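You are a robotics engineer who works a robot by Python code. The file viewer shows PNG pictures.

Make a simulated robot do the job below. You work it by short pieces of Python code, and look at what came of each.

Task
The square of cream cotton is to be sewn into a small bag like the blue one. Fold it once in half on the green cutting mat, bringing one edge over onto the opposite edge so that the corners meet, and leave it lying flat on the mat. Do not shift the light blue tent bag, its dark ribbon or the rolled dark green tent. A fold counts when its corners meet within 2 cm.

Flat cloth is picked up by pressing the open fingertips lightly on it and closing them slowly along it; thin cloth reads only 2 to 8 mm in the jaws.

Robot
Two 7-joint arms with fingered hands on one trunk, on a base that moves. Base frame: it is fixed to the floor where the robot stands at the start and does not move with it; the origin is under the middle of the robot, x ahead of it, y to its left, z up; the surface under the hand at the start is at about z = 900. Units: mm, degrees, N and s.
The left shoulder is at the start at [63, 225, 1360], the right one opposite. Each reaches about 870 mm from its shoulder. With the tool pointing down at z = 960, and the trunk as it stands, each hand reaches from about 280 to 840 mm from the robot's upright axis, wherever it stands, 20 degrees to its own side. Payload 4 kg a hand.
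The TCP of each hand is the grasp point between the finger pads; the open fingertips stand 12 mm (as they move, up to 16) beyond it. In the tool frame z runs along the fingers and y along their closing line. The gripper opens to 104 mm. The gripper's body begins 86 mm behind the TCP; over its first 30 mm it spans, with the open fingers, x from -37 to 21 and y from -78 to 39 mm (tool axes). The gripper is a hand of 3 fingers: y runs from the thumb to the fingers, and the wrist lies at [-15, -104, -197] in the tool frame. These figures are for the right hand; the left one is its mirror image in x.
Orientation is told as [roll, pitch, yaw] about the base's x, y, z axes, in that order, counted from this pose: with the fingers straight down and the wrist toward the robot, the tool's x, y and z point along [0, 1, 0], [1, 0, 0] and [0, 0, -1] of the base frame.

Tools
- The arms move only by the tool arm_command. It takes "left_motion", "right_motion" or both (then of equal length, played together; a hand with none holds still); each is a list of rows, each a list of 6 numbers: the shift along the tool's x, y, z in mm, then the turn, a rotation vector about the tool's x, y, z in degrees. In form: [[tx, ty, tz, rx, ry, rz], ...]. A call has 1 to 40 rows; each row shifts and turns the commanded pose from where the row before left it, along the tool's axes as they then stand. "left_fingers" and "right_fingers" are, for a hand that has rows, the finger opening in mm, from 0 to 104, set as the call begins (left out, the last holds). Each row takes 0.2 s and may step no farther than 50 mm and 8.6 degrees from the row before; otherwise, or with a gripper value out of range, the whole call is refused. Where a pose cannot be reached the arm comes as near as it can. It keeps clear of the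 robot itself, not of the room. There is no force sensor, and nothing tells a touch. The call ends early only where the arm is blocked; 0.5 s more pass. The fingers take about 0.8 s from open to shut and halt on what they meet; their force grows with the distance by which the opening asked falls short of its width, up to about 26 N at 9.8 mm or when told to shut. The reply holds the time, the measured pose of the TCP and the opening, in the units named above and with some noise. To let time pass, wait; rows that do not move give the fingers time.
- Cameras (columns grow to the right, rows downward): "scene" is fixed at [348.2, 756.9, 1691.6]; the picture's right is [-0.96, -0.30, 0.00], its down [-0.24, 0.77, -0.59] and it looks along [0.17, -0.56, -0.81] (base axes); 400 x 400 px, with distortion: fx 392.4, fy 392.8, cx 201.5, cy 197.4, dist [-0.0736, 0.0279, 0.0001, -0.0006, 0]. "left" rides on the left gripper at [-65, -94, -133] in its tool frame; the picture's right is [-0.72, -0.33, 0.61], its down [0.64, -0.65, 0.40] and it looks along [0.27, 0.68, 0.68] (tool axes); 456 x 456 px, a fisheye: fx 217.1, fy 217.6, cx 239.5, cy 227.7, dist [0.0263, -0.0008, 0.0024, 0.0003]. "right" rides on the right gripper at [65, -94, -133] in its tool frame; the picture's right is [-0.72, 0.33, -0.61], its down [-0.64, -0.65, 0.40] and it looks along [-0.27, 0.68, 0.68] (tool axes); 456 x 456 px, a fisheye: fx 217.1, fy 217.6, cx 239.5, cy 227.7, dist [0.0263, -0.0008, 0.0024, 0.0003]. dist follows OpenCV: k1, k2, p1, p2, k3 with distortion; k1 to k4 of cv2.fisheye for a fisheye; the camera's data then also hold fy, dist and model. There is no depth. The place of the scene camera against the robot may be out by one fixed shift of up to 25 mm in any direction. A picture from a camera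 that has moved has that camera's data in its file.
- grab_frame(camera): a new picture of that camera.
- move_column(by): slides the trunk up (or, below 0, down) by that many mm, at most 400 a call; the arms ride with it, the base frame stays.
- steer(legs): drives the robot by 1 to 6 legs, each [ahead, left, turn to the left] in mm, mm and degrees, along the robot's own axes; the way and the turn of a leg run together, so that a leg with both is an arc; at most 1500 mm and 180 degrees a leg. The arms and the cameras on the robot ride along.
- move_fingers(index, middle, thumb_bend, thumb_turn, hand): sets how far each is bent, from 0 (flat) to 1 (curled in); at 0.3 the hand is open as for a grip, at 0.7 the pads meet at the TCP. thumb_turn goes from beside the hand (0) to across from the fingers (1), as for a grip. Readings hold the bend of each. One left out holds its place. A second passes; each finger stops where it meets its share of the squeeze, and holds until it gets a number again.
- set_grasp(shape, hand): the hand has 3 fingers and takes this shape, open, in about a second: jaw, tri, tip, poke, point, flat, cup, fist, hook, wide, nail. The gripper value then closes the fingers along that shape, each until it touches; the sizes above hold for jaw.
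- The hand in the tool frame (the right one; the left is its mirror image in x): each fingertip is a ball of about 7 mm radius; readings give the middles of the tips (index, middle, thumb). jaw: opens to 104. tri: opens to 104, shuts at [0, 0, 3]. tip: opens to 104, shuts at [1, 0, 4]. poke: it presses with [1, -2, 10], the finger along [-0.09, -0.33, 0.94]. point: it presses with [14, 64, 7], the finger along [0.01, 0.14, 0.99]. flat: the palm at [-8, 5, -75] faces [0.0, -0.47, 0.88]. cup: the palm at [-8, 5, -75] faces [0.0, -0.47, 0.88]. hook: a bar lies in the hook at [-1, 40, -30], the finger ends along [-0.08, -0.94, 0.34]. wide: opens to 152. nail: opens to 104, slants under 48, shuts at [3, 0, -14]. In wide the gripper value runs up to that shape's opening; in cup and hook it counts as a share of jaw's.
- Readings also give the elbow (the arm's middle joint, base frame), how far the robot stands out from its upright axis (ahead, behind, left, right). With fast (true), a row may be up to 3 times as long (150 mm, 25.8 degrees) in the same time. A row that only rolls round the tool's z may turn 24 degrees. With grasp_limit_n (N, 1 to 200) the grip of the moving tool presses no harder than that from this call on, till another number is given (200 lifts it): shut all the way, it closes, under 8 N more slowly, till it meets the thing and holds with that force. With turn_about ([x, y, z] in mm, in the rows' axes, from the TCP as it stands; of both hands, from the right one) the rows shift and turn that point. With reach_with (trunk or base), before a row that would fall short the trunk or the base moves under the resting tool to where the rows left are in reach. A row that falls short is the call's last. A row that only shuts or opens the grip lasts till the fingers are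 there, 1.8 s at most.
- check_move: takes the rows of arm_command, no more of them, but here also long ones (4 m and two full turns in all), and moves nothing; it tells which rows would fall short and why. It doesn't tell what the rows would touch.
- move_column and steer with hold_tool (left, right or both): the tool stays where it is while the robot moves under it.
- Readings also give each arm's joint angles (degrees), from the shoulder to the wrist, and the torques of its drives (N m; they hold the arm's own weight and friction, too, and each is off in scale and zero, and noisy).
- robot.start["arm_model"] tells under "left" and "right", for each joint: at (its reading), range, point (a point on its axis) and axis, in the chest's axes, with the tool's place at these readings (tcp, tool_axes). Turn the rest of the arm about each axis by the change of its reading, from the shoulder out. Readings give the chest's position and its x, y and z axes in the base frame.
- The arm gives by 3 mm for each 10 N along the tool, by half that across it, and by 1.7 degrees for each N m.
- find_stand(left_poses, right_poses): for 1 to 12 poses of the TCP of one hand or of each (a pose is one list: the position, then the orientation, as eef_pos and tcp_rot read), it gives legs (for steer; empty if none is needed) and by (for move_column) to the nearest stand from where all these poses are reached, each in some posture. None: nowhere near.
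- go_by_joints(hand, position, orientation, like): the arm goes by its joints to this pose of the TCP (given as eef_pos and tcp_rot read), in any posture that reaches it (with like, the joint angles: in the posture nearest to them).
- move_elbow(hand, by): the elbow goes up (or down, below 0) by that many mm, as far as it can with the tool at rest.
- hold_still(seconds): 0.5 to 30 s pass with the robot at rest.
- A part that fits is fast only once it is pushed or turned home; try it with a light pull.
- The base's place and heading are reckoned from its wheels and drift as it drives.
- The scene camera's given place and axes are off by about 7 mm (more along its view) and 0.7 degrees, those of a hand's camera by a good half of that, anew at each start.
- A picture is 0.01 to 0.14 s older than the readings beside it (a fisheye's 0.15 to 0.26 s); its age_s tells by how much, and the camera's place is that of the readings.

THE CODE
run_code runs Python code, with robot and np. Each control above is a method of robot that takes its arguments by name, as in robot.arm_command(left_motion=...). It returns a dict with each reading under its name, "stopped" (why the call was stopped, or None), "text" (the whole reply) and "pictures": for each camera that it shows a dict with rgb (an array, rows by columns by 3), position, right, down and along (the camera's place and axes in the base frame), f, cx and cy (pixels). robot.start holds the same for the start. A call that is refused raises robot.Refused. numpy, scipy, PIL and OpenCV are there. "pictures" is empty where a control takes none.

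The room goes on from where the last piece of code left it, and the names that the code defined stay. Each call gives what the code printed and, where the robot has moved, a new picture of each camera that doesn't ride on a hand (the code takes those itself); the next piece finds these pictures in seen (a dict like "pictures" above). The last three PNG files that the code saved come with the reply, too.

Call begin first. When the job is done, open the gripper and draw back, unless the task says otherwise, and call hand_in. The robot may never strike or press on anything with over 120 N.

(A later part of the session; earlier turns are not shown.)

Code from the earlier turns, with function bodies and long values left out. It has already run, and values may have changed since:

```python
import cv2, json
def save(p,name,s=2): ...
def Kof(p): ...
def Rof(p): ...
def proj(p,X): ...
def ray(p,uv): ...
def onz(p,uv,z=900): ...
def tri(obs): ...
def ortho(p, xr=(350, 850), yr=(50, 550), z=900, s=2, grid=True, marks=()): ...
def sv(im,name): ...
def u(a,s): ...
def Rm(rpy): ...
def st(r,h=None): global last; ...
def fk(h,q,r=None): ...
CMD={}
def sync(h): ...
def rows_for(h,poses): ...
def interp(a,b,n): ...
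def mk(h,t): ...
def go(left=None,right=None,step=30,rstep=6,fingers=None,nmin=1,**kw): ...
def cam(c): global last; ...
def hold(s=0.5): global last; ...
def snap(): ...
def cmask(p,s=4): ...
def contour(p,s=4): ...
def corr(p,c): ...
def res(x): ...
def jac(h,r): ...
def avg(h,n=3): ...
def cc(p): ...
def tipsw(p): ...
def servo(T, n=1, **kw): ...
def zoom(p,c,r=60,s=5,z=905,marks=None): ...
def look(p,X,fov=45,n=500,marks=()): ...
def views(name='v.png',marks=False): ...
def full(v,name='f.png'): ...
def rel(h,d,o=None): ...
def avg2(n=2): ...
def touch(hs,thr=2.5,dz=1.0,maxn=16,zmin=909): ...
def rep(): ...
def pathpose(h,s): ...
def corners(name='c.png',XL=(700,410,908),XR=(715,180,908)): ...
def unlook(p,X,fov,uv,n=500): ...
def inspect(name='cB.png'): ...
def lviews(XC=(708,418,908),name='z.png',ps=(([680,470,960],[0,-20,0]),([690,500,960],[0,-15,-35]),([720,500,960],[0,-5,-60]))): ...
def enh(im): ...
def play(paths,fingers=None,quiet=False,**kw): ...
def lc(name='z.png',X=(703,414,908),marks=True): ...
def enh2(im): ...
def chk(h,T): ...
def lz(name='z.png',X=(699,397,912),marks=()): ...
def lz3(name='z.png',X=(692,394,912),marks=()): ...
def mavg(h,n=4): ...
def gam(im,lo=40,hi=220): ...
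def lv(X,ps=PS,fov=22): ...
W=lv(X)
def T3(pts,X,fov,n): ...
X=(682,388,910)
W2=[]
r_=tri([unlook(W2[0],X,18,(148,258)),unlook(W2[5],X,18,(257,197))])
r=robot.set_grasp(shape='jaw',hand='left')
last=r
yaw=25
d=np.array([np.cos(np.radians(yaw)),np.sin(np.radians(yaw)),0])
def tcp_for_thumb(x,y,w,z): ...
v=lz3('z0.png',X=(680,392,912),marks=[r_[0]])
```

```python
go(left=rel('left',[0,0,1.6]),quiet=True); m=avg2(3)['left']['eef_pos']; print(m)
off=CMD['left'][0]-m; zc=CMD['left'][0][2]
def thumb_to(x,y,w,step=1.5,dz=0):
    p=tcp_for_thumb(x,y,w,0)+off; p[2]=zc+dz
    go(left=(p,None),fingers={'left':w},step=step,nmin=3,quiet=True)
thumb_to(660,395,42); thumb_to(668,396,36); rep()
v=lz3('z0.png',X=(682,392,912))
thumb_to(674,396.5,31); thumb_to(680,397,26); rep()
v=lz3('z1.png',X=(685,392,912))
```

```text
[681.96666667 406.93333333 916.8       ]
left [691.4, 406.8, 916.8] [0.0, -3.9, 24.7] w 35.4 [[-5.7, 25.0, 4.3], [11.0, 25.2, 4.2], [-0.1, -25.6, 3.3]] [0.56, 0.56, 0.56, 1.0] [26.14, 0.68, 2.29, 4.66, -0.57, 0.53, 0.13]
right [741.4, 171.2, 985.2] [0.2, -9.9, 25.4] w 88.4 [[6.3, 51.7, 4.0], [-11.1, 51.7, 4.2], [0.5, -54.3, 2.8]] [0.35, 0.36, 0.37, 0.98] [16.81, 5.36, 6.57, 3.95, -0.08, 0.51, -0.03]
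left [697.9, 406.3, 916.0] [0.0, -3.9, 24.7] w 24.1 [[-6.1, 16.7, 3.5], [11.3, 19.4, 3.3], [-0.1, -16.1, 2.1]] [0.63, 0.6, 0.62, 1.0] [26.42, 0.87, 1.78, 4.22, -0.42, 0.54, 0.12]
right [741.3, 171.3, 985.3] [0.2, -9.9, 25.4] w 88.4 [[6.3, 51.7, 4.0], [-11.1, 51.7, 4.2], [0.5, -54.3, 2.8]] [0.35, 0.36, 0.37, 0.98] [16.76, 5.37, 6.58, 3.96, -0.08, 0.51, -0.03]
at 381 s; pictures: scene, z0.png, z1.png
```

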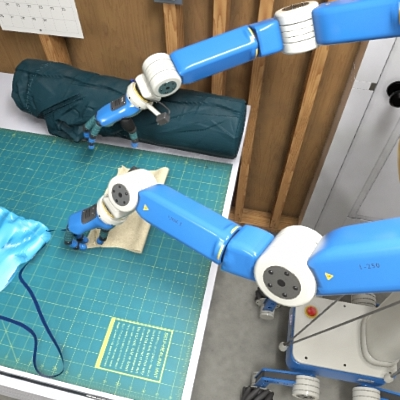

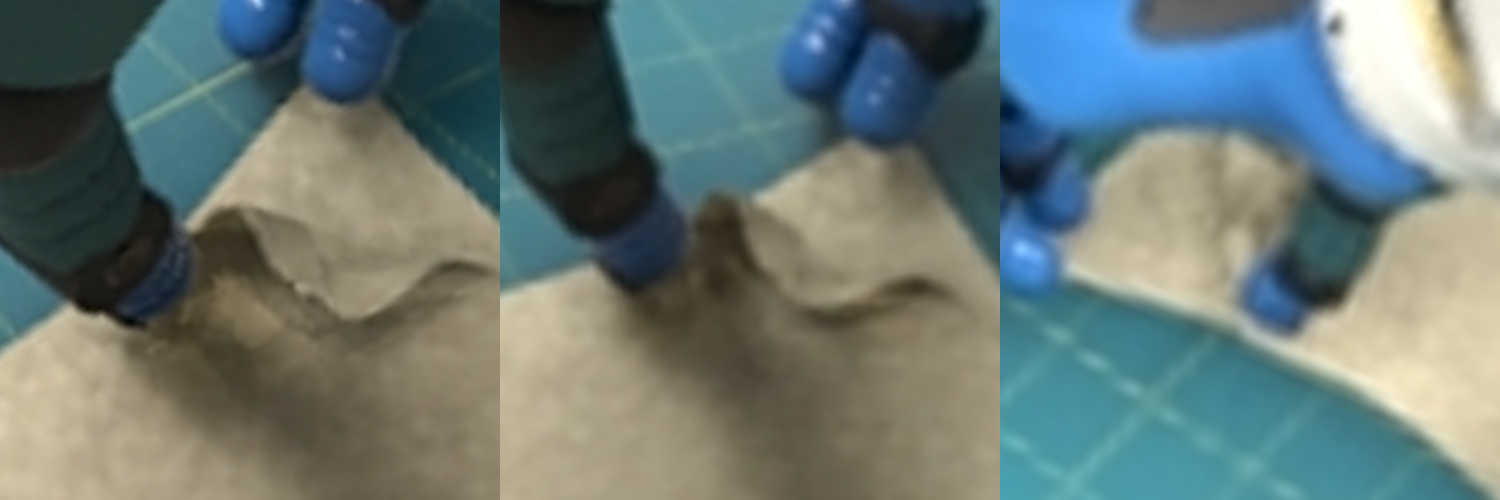

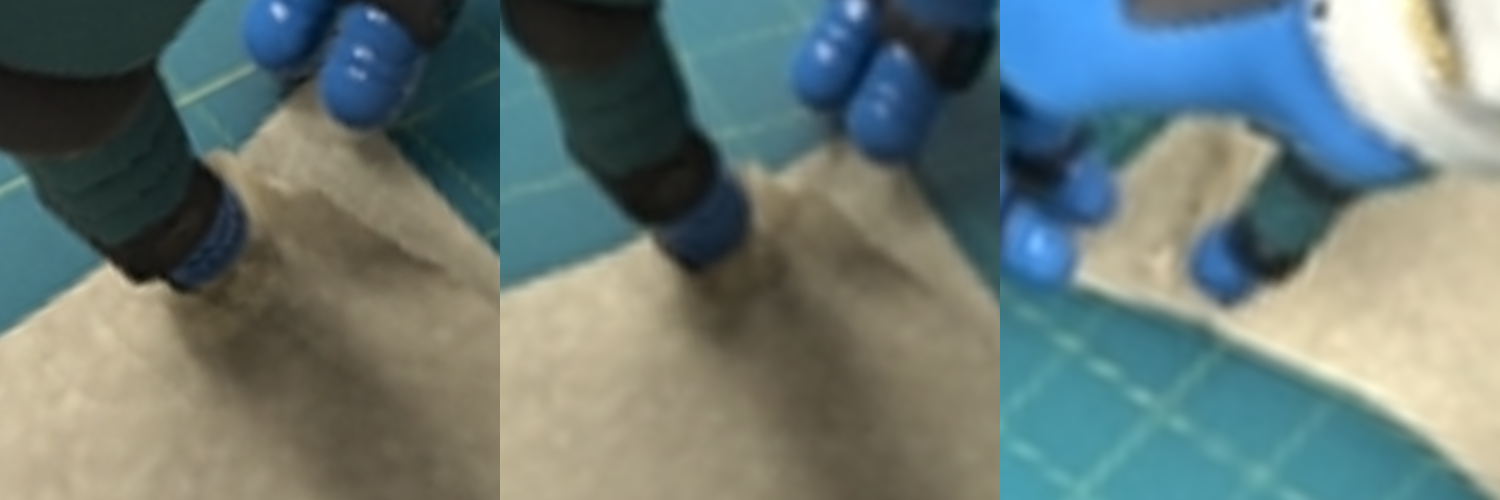

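```python
X=(695,400,912)
pl,pr=mavg('left'),mavg('right')
sv(np.hstack([gam(look(pl,X,20,750)),gam(look(pr,X,13,750))]),'z.png')
```

```text
at 381 s; pictures: z.png
```

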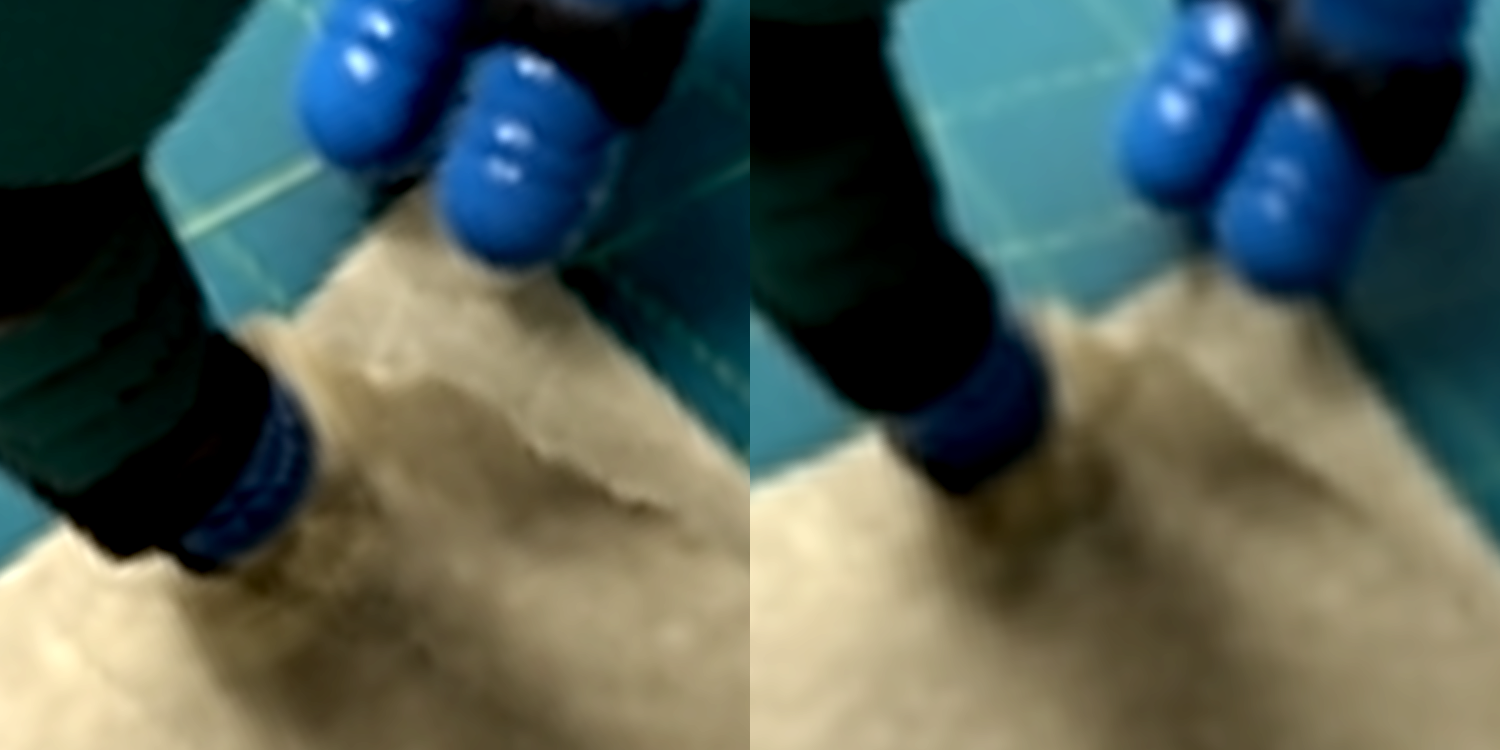

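```python
go(left=rel('left',[0,0,35]),step=7,quiet=True)
go(right=([580,150,1060],[0,0,8]),step=25,quiet=True)
PS6=[([720,440,955],[0,-20,50]),([715,445,950],[0,10,15]),([700,460,950],[0,5,-15]),([690,490,955],[0,-25,-40]),([715,470,950],[0,-45,-12]),([725,440,950],[0,-45,35])]
def lv6(X,ps=PS6,name='z.png',fov=18):
    W=[]
    for pos,o in ps:
        try: go(left=(pos,o),step=20,fingers={'left':80},quiet=True)
        except RuntimeError as e: print(e)
        hold(0.7); W.append(mavg('left'))
    print([p['position'].round().tolist() for p in W])
    sv(np.vstack([np.hstack([gam(look(p,X,fov,500),70,250) for p in W[i:i+3]]) for i in range(0,len(W),3)]),name); return W
X=(698,402,910)
W=lv6(X)
```

```text
[[683.0, 294.0, 1046.0], [665.0, 366.0, 1096.0], [603.0, 420.0, 1090.0], [539.0, 532.0, 1033.0], [544.0, 442.0, 976.0], [630.0, 294.0, 975.0]]
at 402 s; pictures: scene, z.png
```

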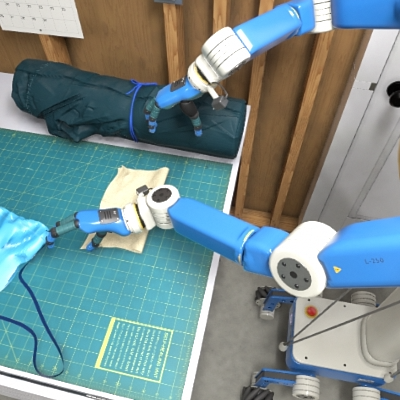

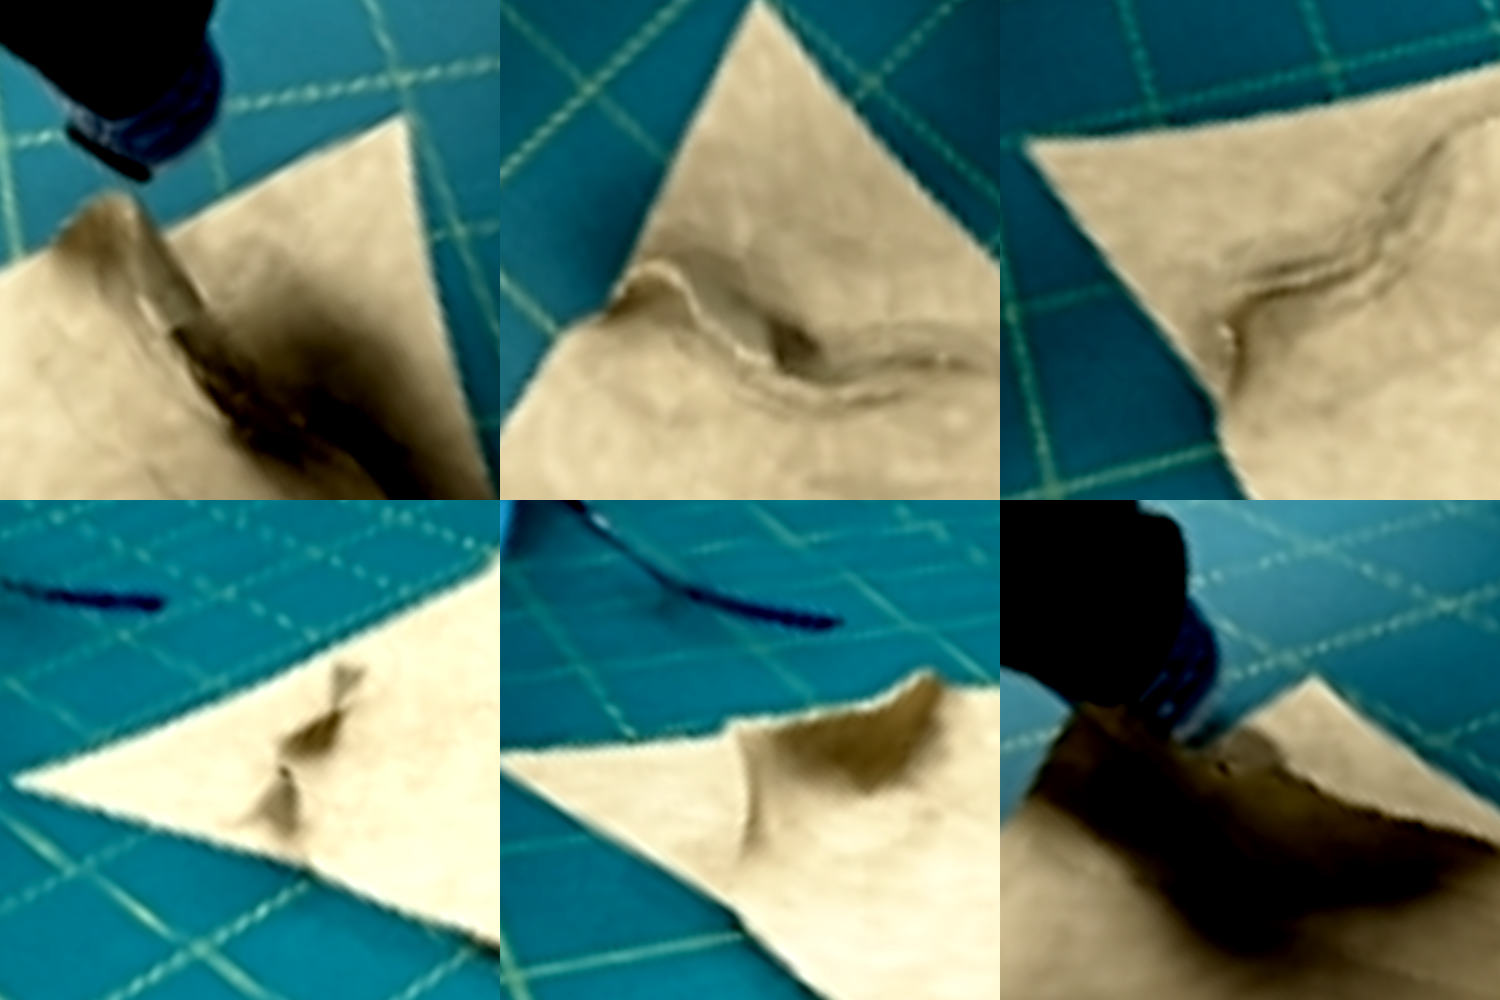

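```python
print('topL',tri([unlook(W[0],X,18,(125,197)),unlook(W[1],X,18,(152,263)),unlook(W[4],X,18,(230,222)),unlook(W[5],X,18,(85,207))]))
print('topR',tri([unlook(W[4],X,18,(425,172)),unlook(W[3],X,18,(362,168)),unlook(W[1],X,18,(310,385))]))
X2=(690,396,914)
Wn=lv6(X2,ps=[([705,440,955],[0,-20,60]),([700,440,955],[0,-25,78]),([690,445,950],[0,-42,75])],name='z.png',fov=14)
sv(np.hstack([gam(look(W[i],X2,11,700),50,230) for i in (0,1)]),'z1.png')
print(last['left_joint angles'],last['left_elbow'])
```

```text
topL (array([685.734385  , 406.66710773, 916.8562489 ]), [np.float64(1.159198480931626), np.float64(1.5365463903290886), np.float64(1.629011828200903), np.float64(1.8155777956980734)])
topR (array([691.86824164, 384.47988543, 919.90881604]), [np.float64(0.4461630872283246), np.float64(0.8746747756394351), np.float64(0.8206711065970985)])
t: 406.2
left_eef_pos: [702.2, 440.8, 955.1]
left_tcp_rot: [-0.2, -20.4, 62.6]
left_gripper_width: 81.8
left_shape: jaw
left_bend: [0.39, 0.4, 0.38, 0.99]
left_fingertips: [[-5.6, 46.7, 3.6], [11.1, 46.3, 3.8], [-0.3, -47.5, 2.9]]
left_joint angles: [63.5, -5.4, -26.3, 14.5, 149.7, 73.7, -78.3]
left
left off by 2.3 mm 16.1 deg
t: 407.5
left_eef_pos: [699.9, 442.1, 954.7]
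left_tcp_rot: [0.0, -21.1, 62.7]
left_gripper_width: 81.8
left_shape: jaw
left_bend: [0.39, 0.4, 0.38, 0.99]
left_fingertips: [[-5.6, 46.7, 3.6], [11.1, 46.3, 3.8], [-0.3, -47.5, 2.9]]
left_joint angles: [61.5, -4.8, -26.8, 18.3, 148.9, 75.6, -79.1]
left_
left off by 11.3 mm 24.2 deg
[[693.0, 292.0, 1045.0], [699.0, 291.0, 1045.0], [694.0, 290.0, 1044.0]]
[61.0, -4.6, -26.9, 19.3, 148.8, 76.0, -79.3] [321.1, 394.4, 1219.7]
at 408 s; pictures: scene, z.png, z1.png
```

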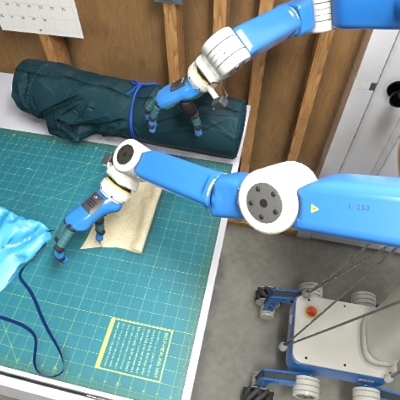

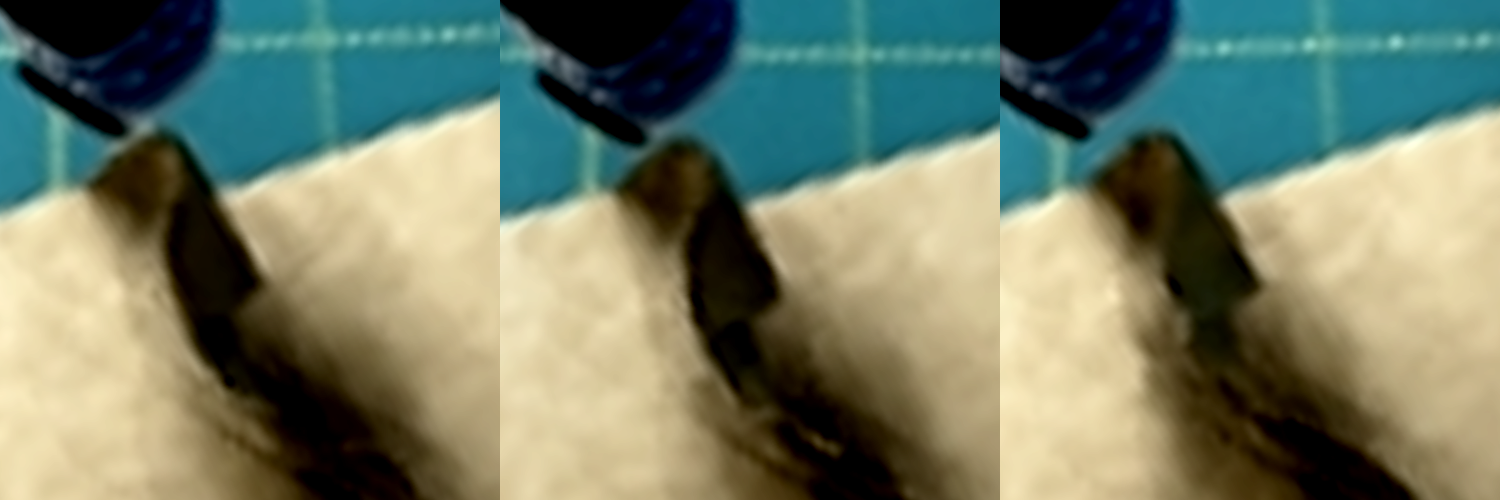

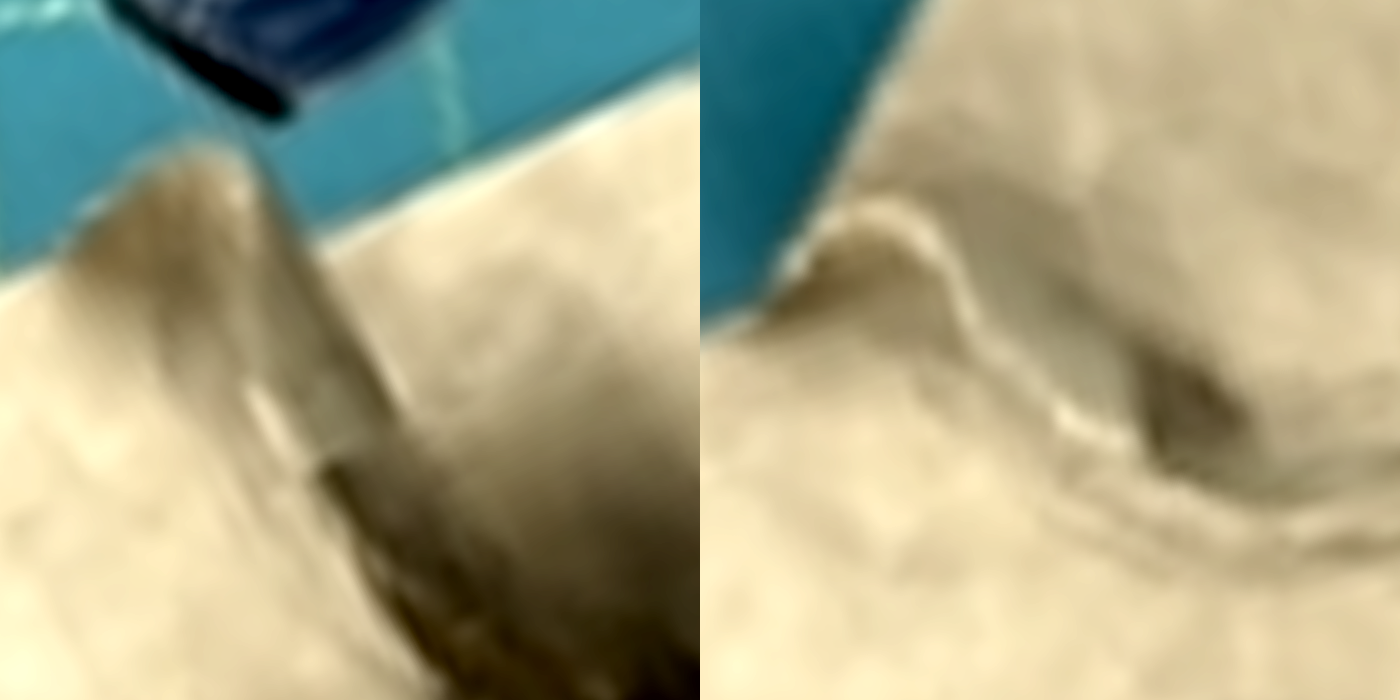

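```python
print('point',tri([unlook(W[0],X2,11,(405,430),700),unlook(W[1],X2,11,(430,340),700),unlook(Wn[0],X2,14,(262,283)),unlook(Wn[1],X2,14,(278,297)),unlook(Wn[2],X2,14,(260,290))]))
print('creaseR',tri([unlook(W[0],X2,11,(315,465),700),unlook(W[1],X2,11,(440,445),700),unlook(Wn[0],X2,14,(198,318)),unlook(Wn[1],X2,14,(215,325))]))
print('creaseL',tri([unlook(W[0],X2,11,(238,155),700),unlook(W[1],X2,11,(200,205),700),unlook(Wn[0],X2,14,(175,138)),unlook(Wn[1],X2,14,(200,145))]))
go(left=rel('left',[-60,0,70]),step=20,quiet=True)
r=robot.go_by_joints(hand='left',position=[590,450,1060],orientation=[0,0,20],like=[35,25,-35,85,15,-70,45]); st(r)
print(r['stands out'],r['robot x, y, heading'])
s=cam('scene'); save(s,'scene.png',3)
```

```text
point (array([692.15286299, 393.69349039, 911.79956193]), [np.float64(0.613915811941649), np.float64(1.7772939797139375), np.float64(1.2219701897171178), np.float64(0.6503807768852772), np.float64(1.1931903667728774)])
creaseR (array([688.18379125, 388.45480733, 915.13971427]), [np.float64(0.3650494664607821), np.float64(2.380982042084908), np.float64(1.9814304992366836), np.float64(0.9259475359719359)])
creaseL (array([685.4567662 , 404.9165863 , 917.54511749]), [np.float64(0.13680373862109432), np.float64(2.800326245022947), np.float64(2.037625208272658), np.float64(0.9140936257819807)])
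t 415.1 stopped None
  left [588.8, 449.5, 1060.2] [0.1, 0.4, 19.8] w 81.8 q [41.6, 37.4, -37.8, 99.9, 23.8, -88.4, 60.4]
  right [579.9, 152.2, 1060.3] [0.0, 0.0, 8.3] w 88.4 q [46.2, 48.4, -50.1, 109.0, 34.9, -77.0, 59.4]
[702.0, 330.0, 455.0, 492.0] [-20.4, 228.2, 5.6]
at 415 s; pictures: scene, scene.png
```

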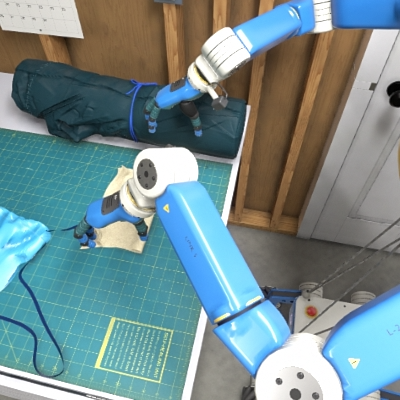

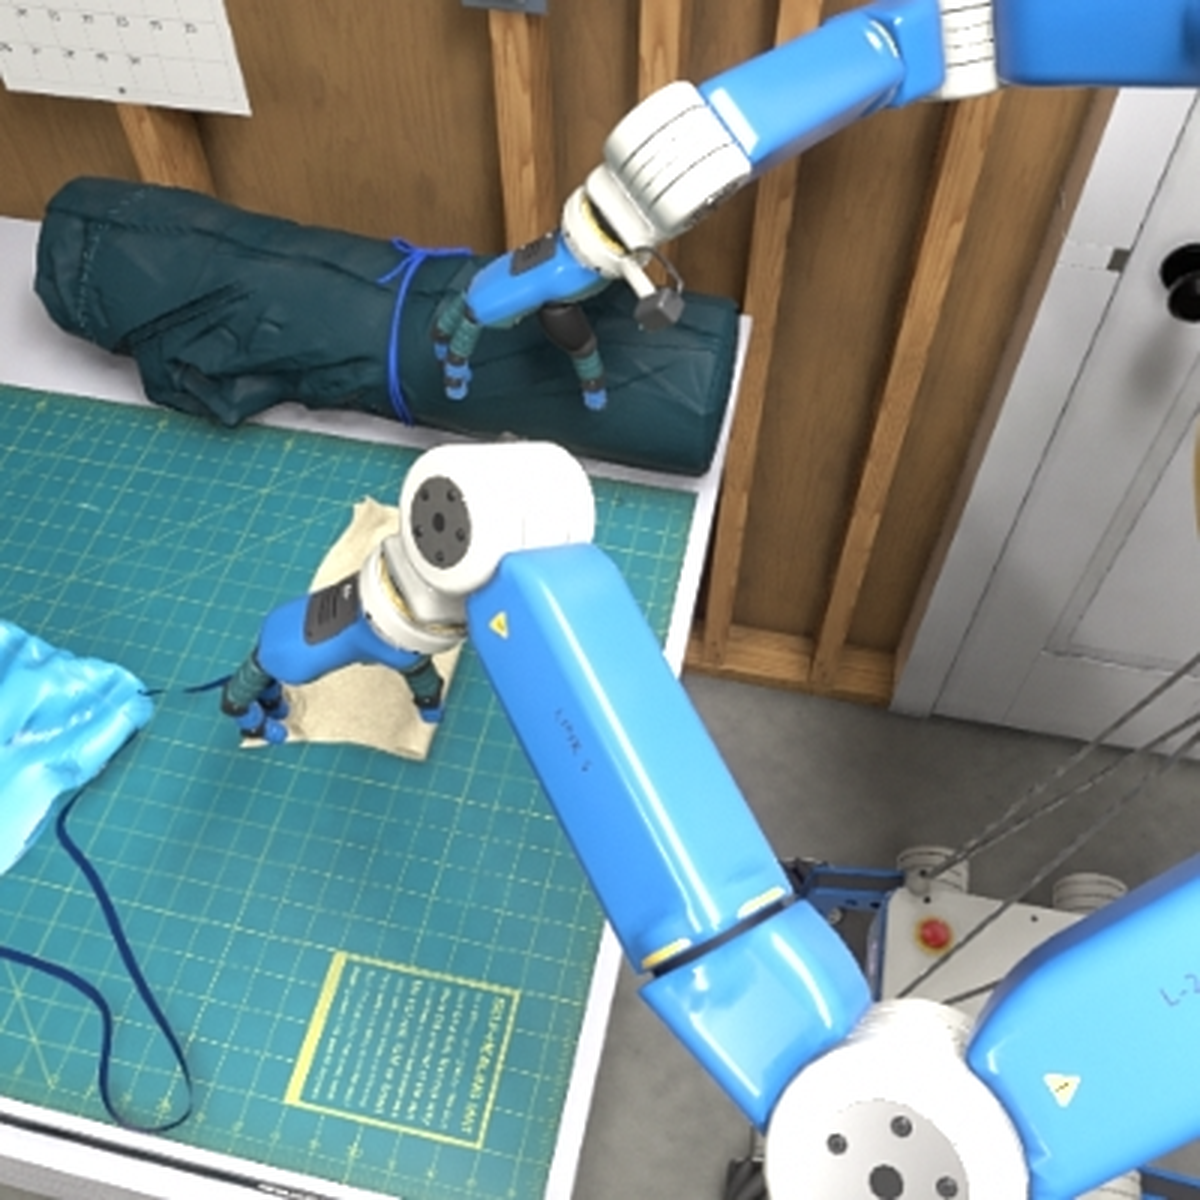

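```python
a_=avg2(3)
for h in CMD: CMD[h]=(a_[h]['eef_pos'],Rm(a_[h]['tcp_rot']))
PT=np.array([692.2,393.7,911.8])
r=robot.set_grasp(shape='tip',hand='left'); last=r
yaw=10; d=np.array([np.cos(np.radians(yaw)),np.sin(np.radians(yaw)),0])
o=[0,8,yaw]; wI=36
itool=np.array([0,wI/2+6.8,4.0])
def tcp_for_index(p,o=o): return np.array(p,float)-Rm(o)@itool
I0=PT+14*d
go(left=(tcp_for_index([I0[0],I0[1],945]),o),right=([750,205,985],[0,-10,40]),step=20,fingers={'left':wI},nmin=5); print(last['right_elbow'],last['right_joint angles'])
go(left=(tcp_for_index([I0[0],I0[1],925]),None),step=8,quiet=True)
servo({'left':tcp_for_index([I0[0],I0[1],915])})
touch(['left'],thr=0.8,dz=0.7,maxn=12); rep()
go(left=rel('left',[0,0,1.2]),quiet=True); hold()
def lz4(name='z.png',X=(691,395,914),marks=()):
    pl,pr=mavg('left',3),mavg('right',3)
    im=np.hstack([gam(look(pl,X,18,600,marks=marks),30,230),gam(look(pr,X,12,600,marks=marks),30,230)])
    if name: sv(im,name)
    return im
lz4(marks=[PT]); v=snap(); print(tipsw(v['left']).round(1))
```

```text
left t 420.2 [684.4, 391.4, 953.0] [0.1, 7.6, 10.2] err [ 2.1 -0.6  0.6] w 36.5
  right t 420.2 [751.3, 202.5, 985.9] [-0.2, -10.1, 39.7] err [ 1.3 -2.5  0.9] w 88.4
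[372.2, -38.6, 1235.0] [57.8, 28.1, -53.4, 48.5, 73.0, -34.0, -13.8]
 left cmd 922.9 z 922.8 F 0.4 |
 left cmd 922.2 z 923.0 F 0.1 |
 left cmd 921.5 z 920.8 F 0.0 |
 left cmd 920.8 z 921.0 F -0.1 |
 left cmd 920.1 z 920.2 F 0.2 |
 left cmd 919.4 z 920.1 F 0.2 |
 left cmd 918.7 z 919.8 F 0.4 |
 left cmd 918.0 z 919.3 F -0.3 |
 left cmd 917.3 z 916.5 F 0.4 |
 left cmd 916.6 z 916.4 F 0.3 |
 left cmd 915.9 z 916.8 F 3.4 |
left [681.9, 390.9, 916.7] [0.2, 7.5, 10.3] w 33.3 [[0.0, 24.7, 4.3], [9.5, -3.5, -47.5], [0.2, -26.2, 2.1]] [0.56, 0.93, 0.57, 1.0] [25.41, 3.68, 3.77, 2.61, -0.26, 0.15, 0.06]
right [752.1, 201.2, 984.4] [-0.3, -9.9, 39.5] w 88.4 [[6.3, 51.7, 4.0], [-11.1, 51.7, 4.2], [0.5, -54.3, 2.8]] [0.35, 0.36, 0.37, 0.98] [17.76, 4.73, 5.63, 4.06, 0.17, 0.53, -0.02]
[[704.5 397.5 910.5]
 [681.9 402.  966. ]
 [655.  387.7 919.7]]
at 443 s; pictures: scene, z.png
```

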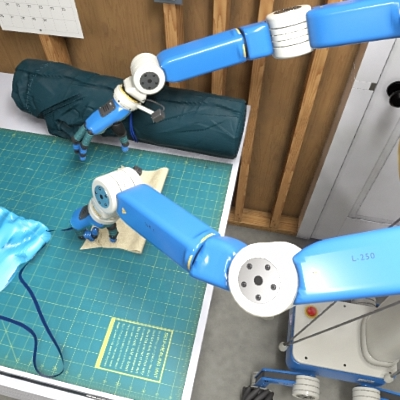

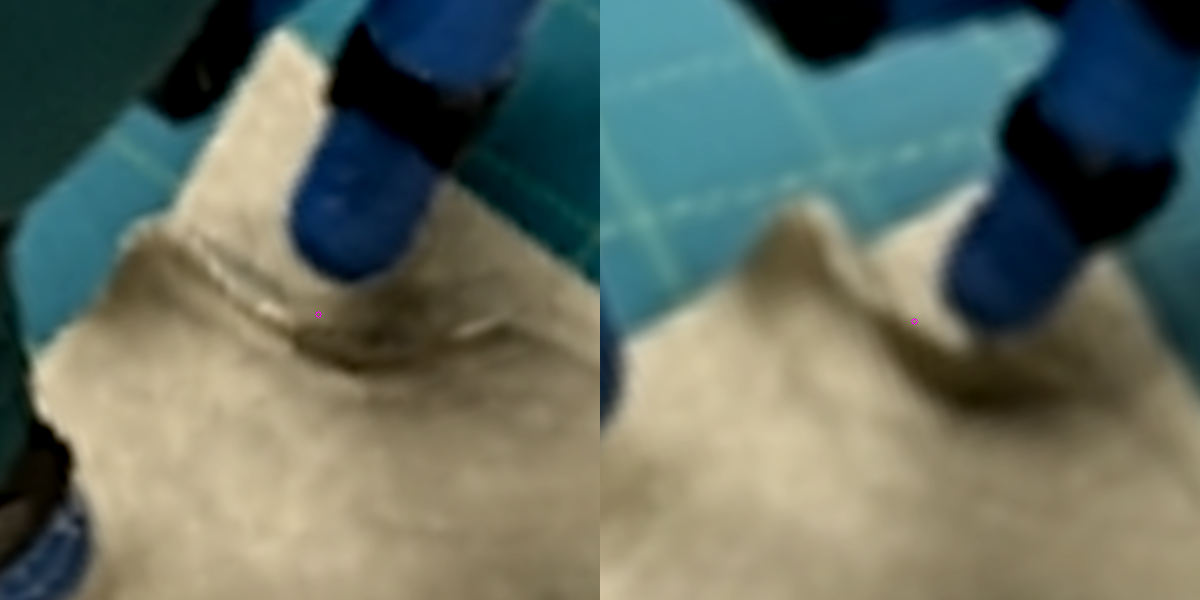

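```python
e=np.array([12.3,3.8,0])/12.87
ims=[]
for mv in [-4*e,-3.5*e,-0.5*e+[0,0,4],-2*e+[0,0,4]]:
    go(left=rel('left',mv),step=1,quiet=True); v=snap(); print(tipsw(v['left'])[0].round(1))
    ims.append(cv2.resize(lz4(None),None,fx=.65,fy=.65,interpolation=cv2.INTER_AREA))
sv(np.vstack([np.hstack(ims[:2]),np.hstack(ims[2:])]),'z.png')
```

```text
[699.8 394.4 911.8]
[696.2 393.3 911.1]
[696.4 392.8 915.4]
[695.1 393.7 917.7]
at 448 s; pictures: scene, z.png
```

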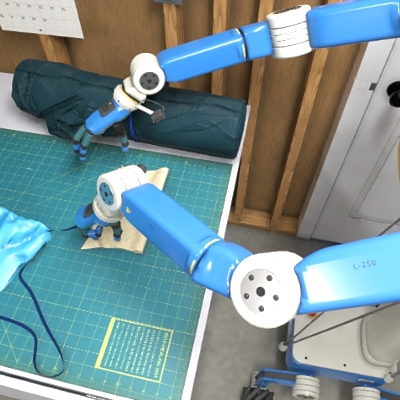

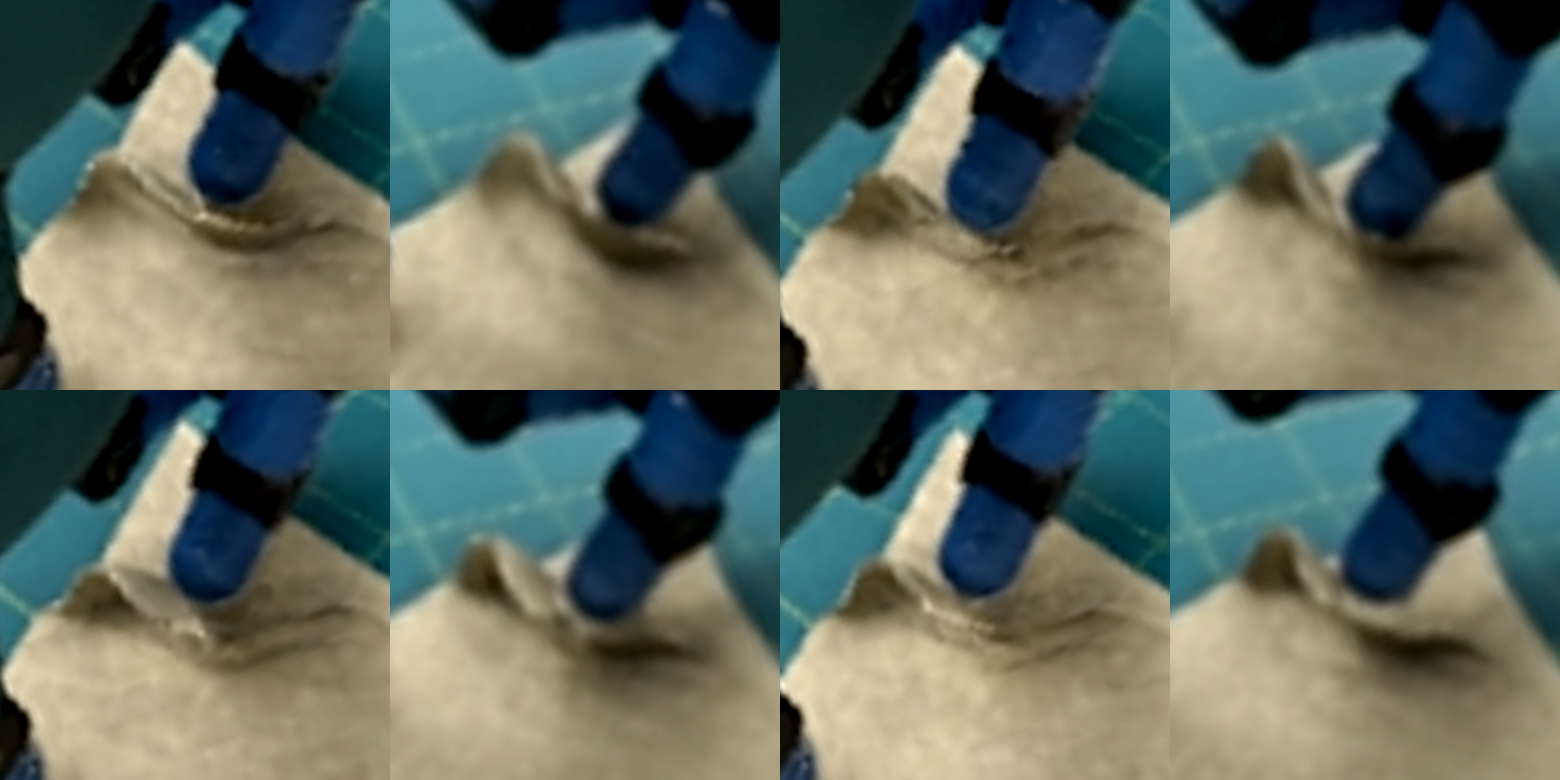

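```python
def idx(): return tipsw(snap()['left'])[0].round(1)
go(left=rel('left',8*e),step=2,quiet=True)
go(left=rel('left',[0,1.5,-8]),step=2,quiet=True); print(idx())
ims=[]
for mv in [-13*e,-2*e+[0,0,4],-3.5*e+[0,0,3],-5*e+[0,0,2]]:
    go(left=rel('left',mv),step=1,quiet=True); print(idx())
    ims.append(cv2.resize(lz4(None,X=(687,395,914)),None,fx=.65,fy=.65,interpolation=cv2.INTER_AREA))
sv(np.vstack([np.hstack(ims[:2]),np.hstack(ims[2:])]),'z.png')
```

```text
[702.9 396.  910. ]
[689.7 392.6 909.9]
[688.2 395.1 914. ]
[684.6 394.3 915.5]
[679.7 391.6 918.6]
at 458 s; pictures: scene, z.png
```

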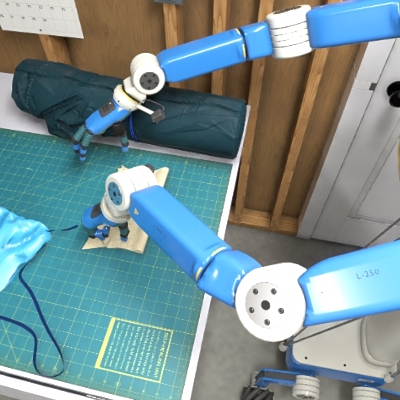

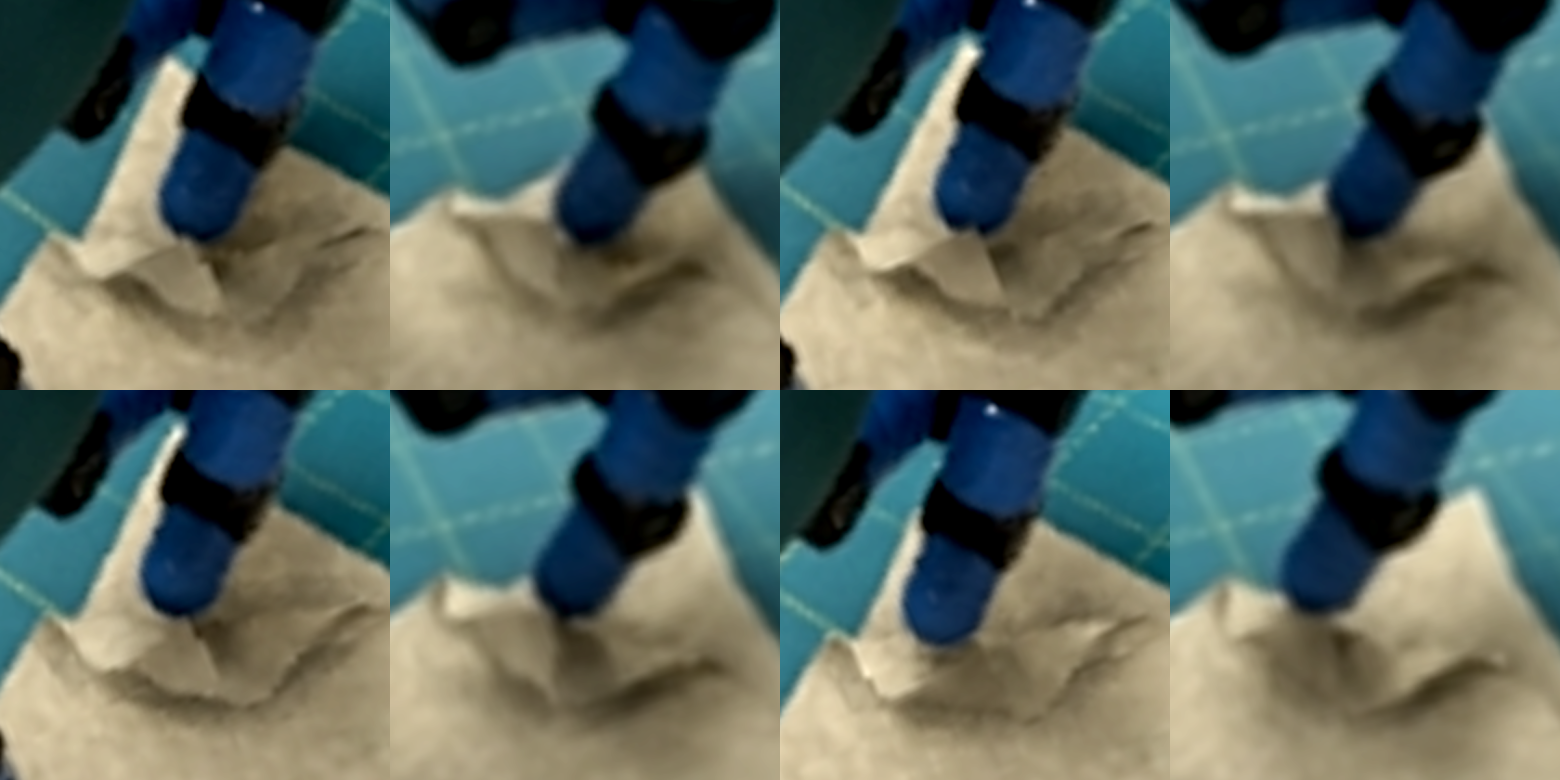

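```python
go(left=rel('left',[5,0,32]),step=7,quiet=True)
go(right=([640,160,1030],[0,0,12]),step=25,quiet=True)
PS6=[([700,430,955],[0,-20,45]),([705,440,950],[0,10,15]),([690,455,950],[0,5,-15]),([680,485,955],[0,-25,-40]),([700,465,950],[0,-45,-12]),([705,430,950],[0,-45,30])]
X=(682,394,910)
W=lv6(X,PS6,fov=16)
```

```text
[[653.0, 291.0, 1048.0], [656.0, 362.0, 1096.0], [595.0, 416.0, 1089.0], [530.0, 528.0, 1033.0], [531.0, 438.0, 976.0], [601.0, 295.0, 979.0]]
at 478 s; pictures: scene, z.png
```

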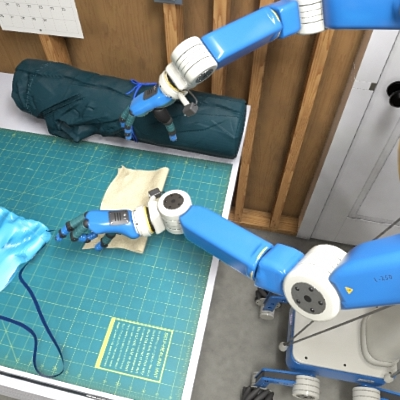

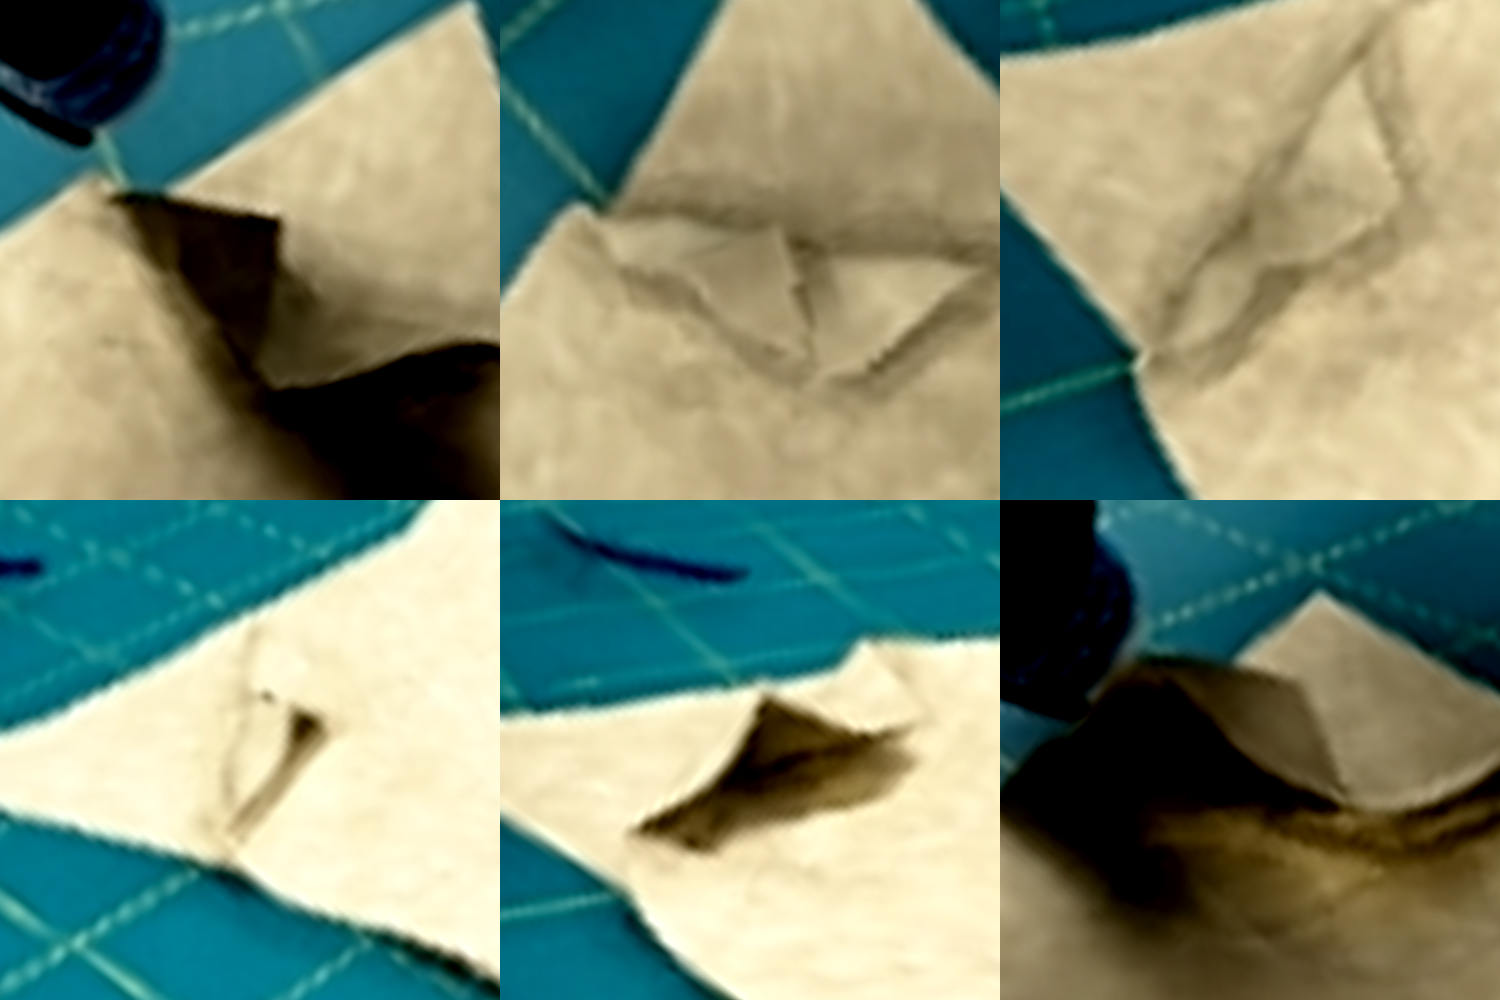

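```python
print('point',T3({0:(278,218),1:(280,228),5:(298,182)},X,16,500))
print('creaseL',T3({0:(165,235),1:(185,268),5:(165,175),4:(265,195),3:(297,207)},X,16,500))
print('creaseL',T3({1:(185,268),5:(165,175),4:(265,195)},X,16,500))
print('creaseR',T3({0:(258,365),1:(305,355),5:(345,298),4:(340,235)},X,16,500))
print('bottom corner',T3({0:(470,0),5:(320,90)},X,16,500))
```

```text
point (array([685. , 392.7, 915.8]), array([0.6, 0.3, 0.6]))
creaseL (array([674. , 393.9, 918.8]), array([2.2, 1.2, 0.5, 1.1, 1.2]))
creaseL (array([674.4, 394.9, 918.7]), array([0.1, 0.1, 0.2]))
creaseR (array([680.7, 382.6, 910.2]), array([2. , 1.4, 1.4, 2.8]))
bottom corner (array([717. , 426.4, 903.4]), array([0.4, 0.4]))
at 478 s; pictures: none, as the robot has not moved
```

```python
M=np.array([677.5,388.8,914.5]); PT=np.array([685,392.7,915.8])
yaw=24; d=np.array([np.cos(np.radians(yaw)),np.sin(np.radians(yaw)),0])
def tcp_T(pT,w,pitch): return np.array(pT,float)-Rm([0,pitch,yaw])@np.array([0,-(w/2+7.8),2.9])
def idx_of(pT,w,pitch): return tcp_T(pT,w,pitch)+Rm([0,pitch,yaw])@np.array([0,w/2+6.8,4.1])
T0=M-14*d; T0[2]=915
go(left=([670,400,975],[0,0,yaw]),step=20,fingers={'left':28},quiet=True)
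go(left=(tcp_T(T0+[0,0,25],28,3),[0,3,yaw]),right=([750,205,985],[0,-10,40]),step=15)
go(left=(tcp_T(T0+[0,0,6],28,3),None),step=5,quiet=True)
servo({'left':tcp_T(T0+[0,0,1],28,3)})
servo({'left':tcp_T(T0,28,3)})
m=avg2(3)['left']['eef_pos']; off=CMD['left'][0]-m; print(off,idx_of(T0,28,3))
X4=(682,391,914)
lz4(X=X4,marks=[PT,M]); v=snap(); print(tipsw(v['left']).round(1))
```

```text
left t 482.7 [687.6, 393.4, 943.5] [0.0, 2.5, 24.1] err [2.9 1.4 1.7] w 30.4
  right t 482.7 [752.8, 202.3, 983.8] [0.0, -10.2, 39.6] err [ 2.8 -2.7 -1.2] w 88.4
[-2.52229117 -0.76695458 -1.06802792] [703.51669211 400.38337763 911.57213282]
[[703.9 400.1 911.3]
 [679.4 399.5 964. ]
 [664.5 382.1 914.7]]
at 490 s; pictures: scene, z.png
```

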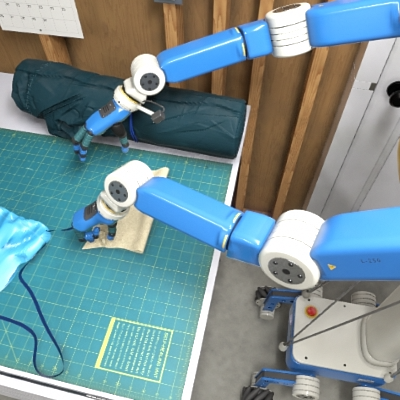

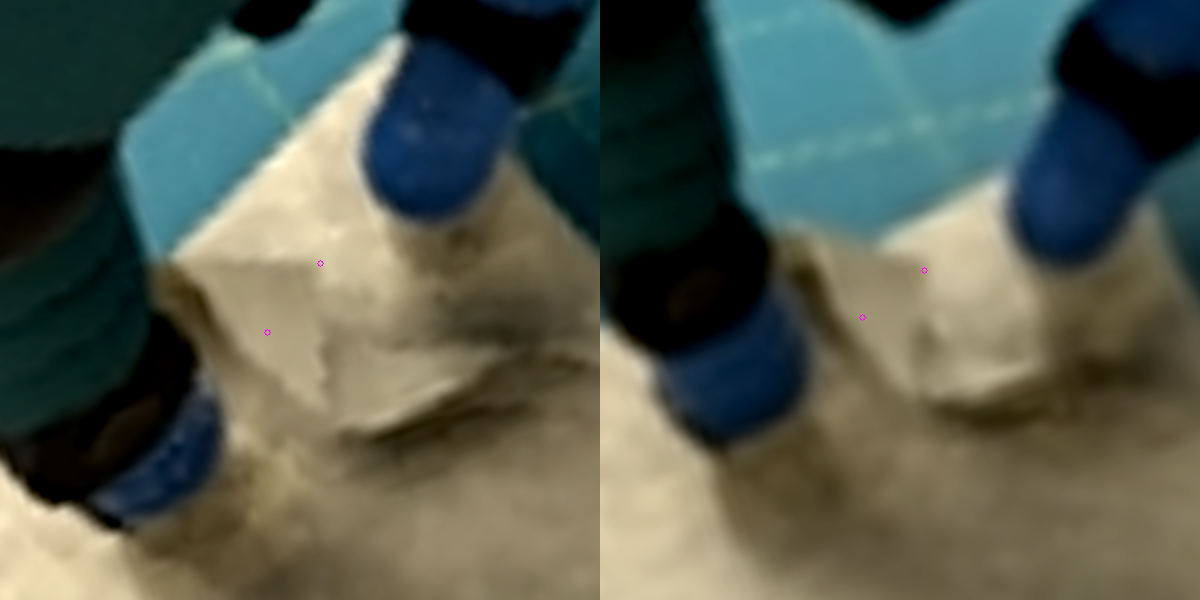

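```python
def pose_T(pT,w,pitch,step=1.2,rstep=2):
    go(left=(tcp_T(pT,w,pitch)+off,[0,pitch+0.4,yaw]),fingers={'left':w},step=step,rstep=rstep,nmin=3,quiet=True)
    t=tipsw(snap()['left']); print(w,pitch,'I',t[0].round(1),'T',t[2].round(1))
def sm(): return cv2.resize(lz4(None,X=X4),None,fx=.65,fy=.65,interpolation=cv2.INTER_AREA)
T1=M-10*d; T1[2]=916
ims=[]
for w,pt in [(22,5.3),(16,6.4),(12,7.5),(8,8.8)]:
    pose_T(T1,w,pt); ims.append(sm())
sv(np.vstack([np.hstack(ims[:2]),np.hstack(ims[2:])]),'z.png')
```

```text
22 5.3 I [698.5 396.4 913.5] T [672.4 385.4 916.9]
16 6.4 I [695.  397.2 911.6] T [666.6 385.3 916.1]
12 7.5 I [693.1 395.8 910.5] T [668.9 386.  915.7]
8 8.8 I [685.7 392.9 914.1] T [671.9 386.3 916.8]
at 494 s; pictures: scene, z.png
```

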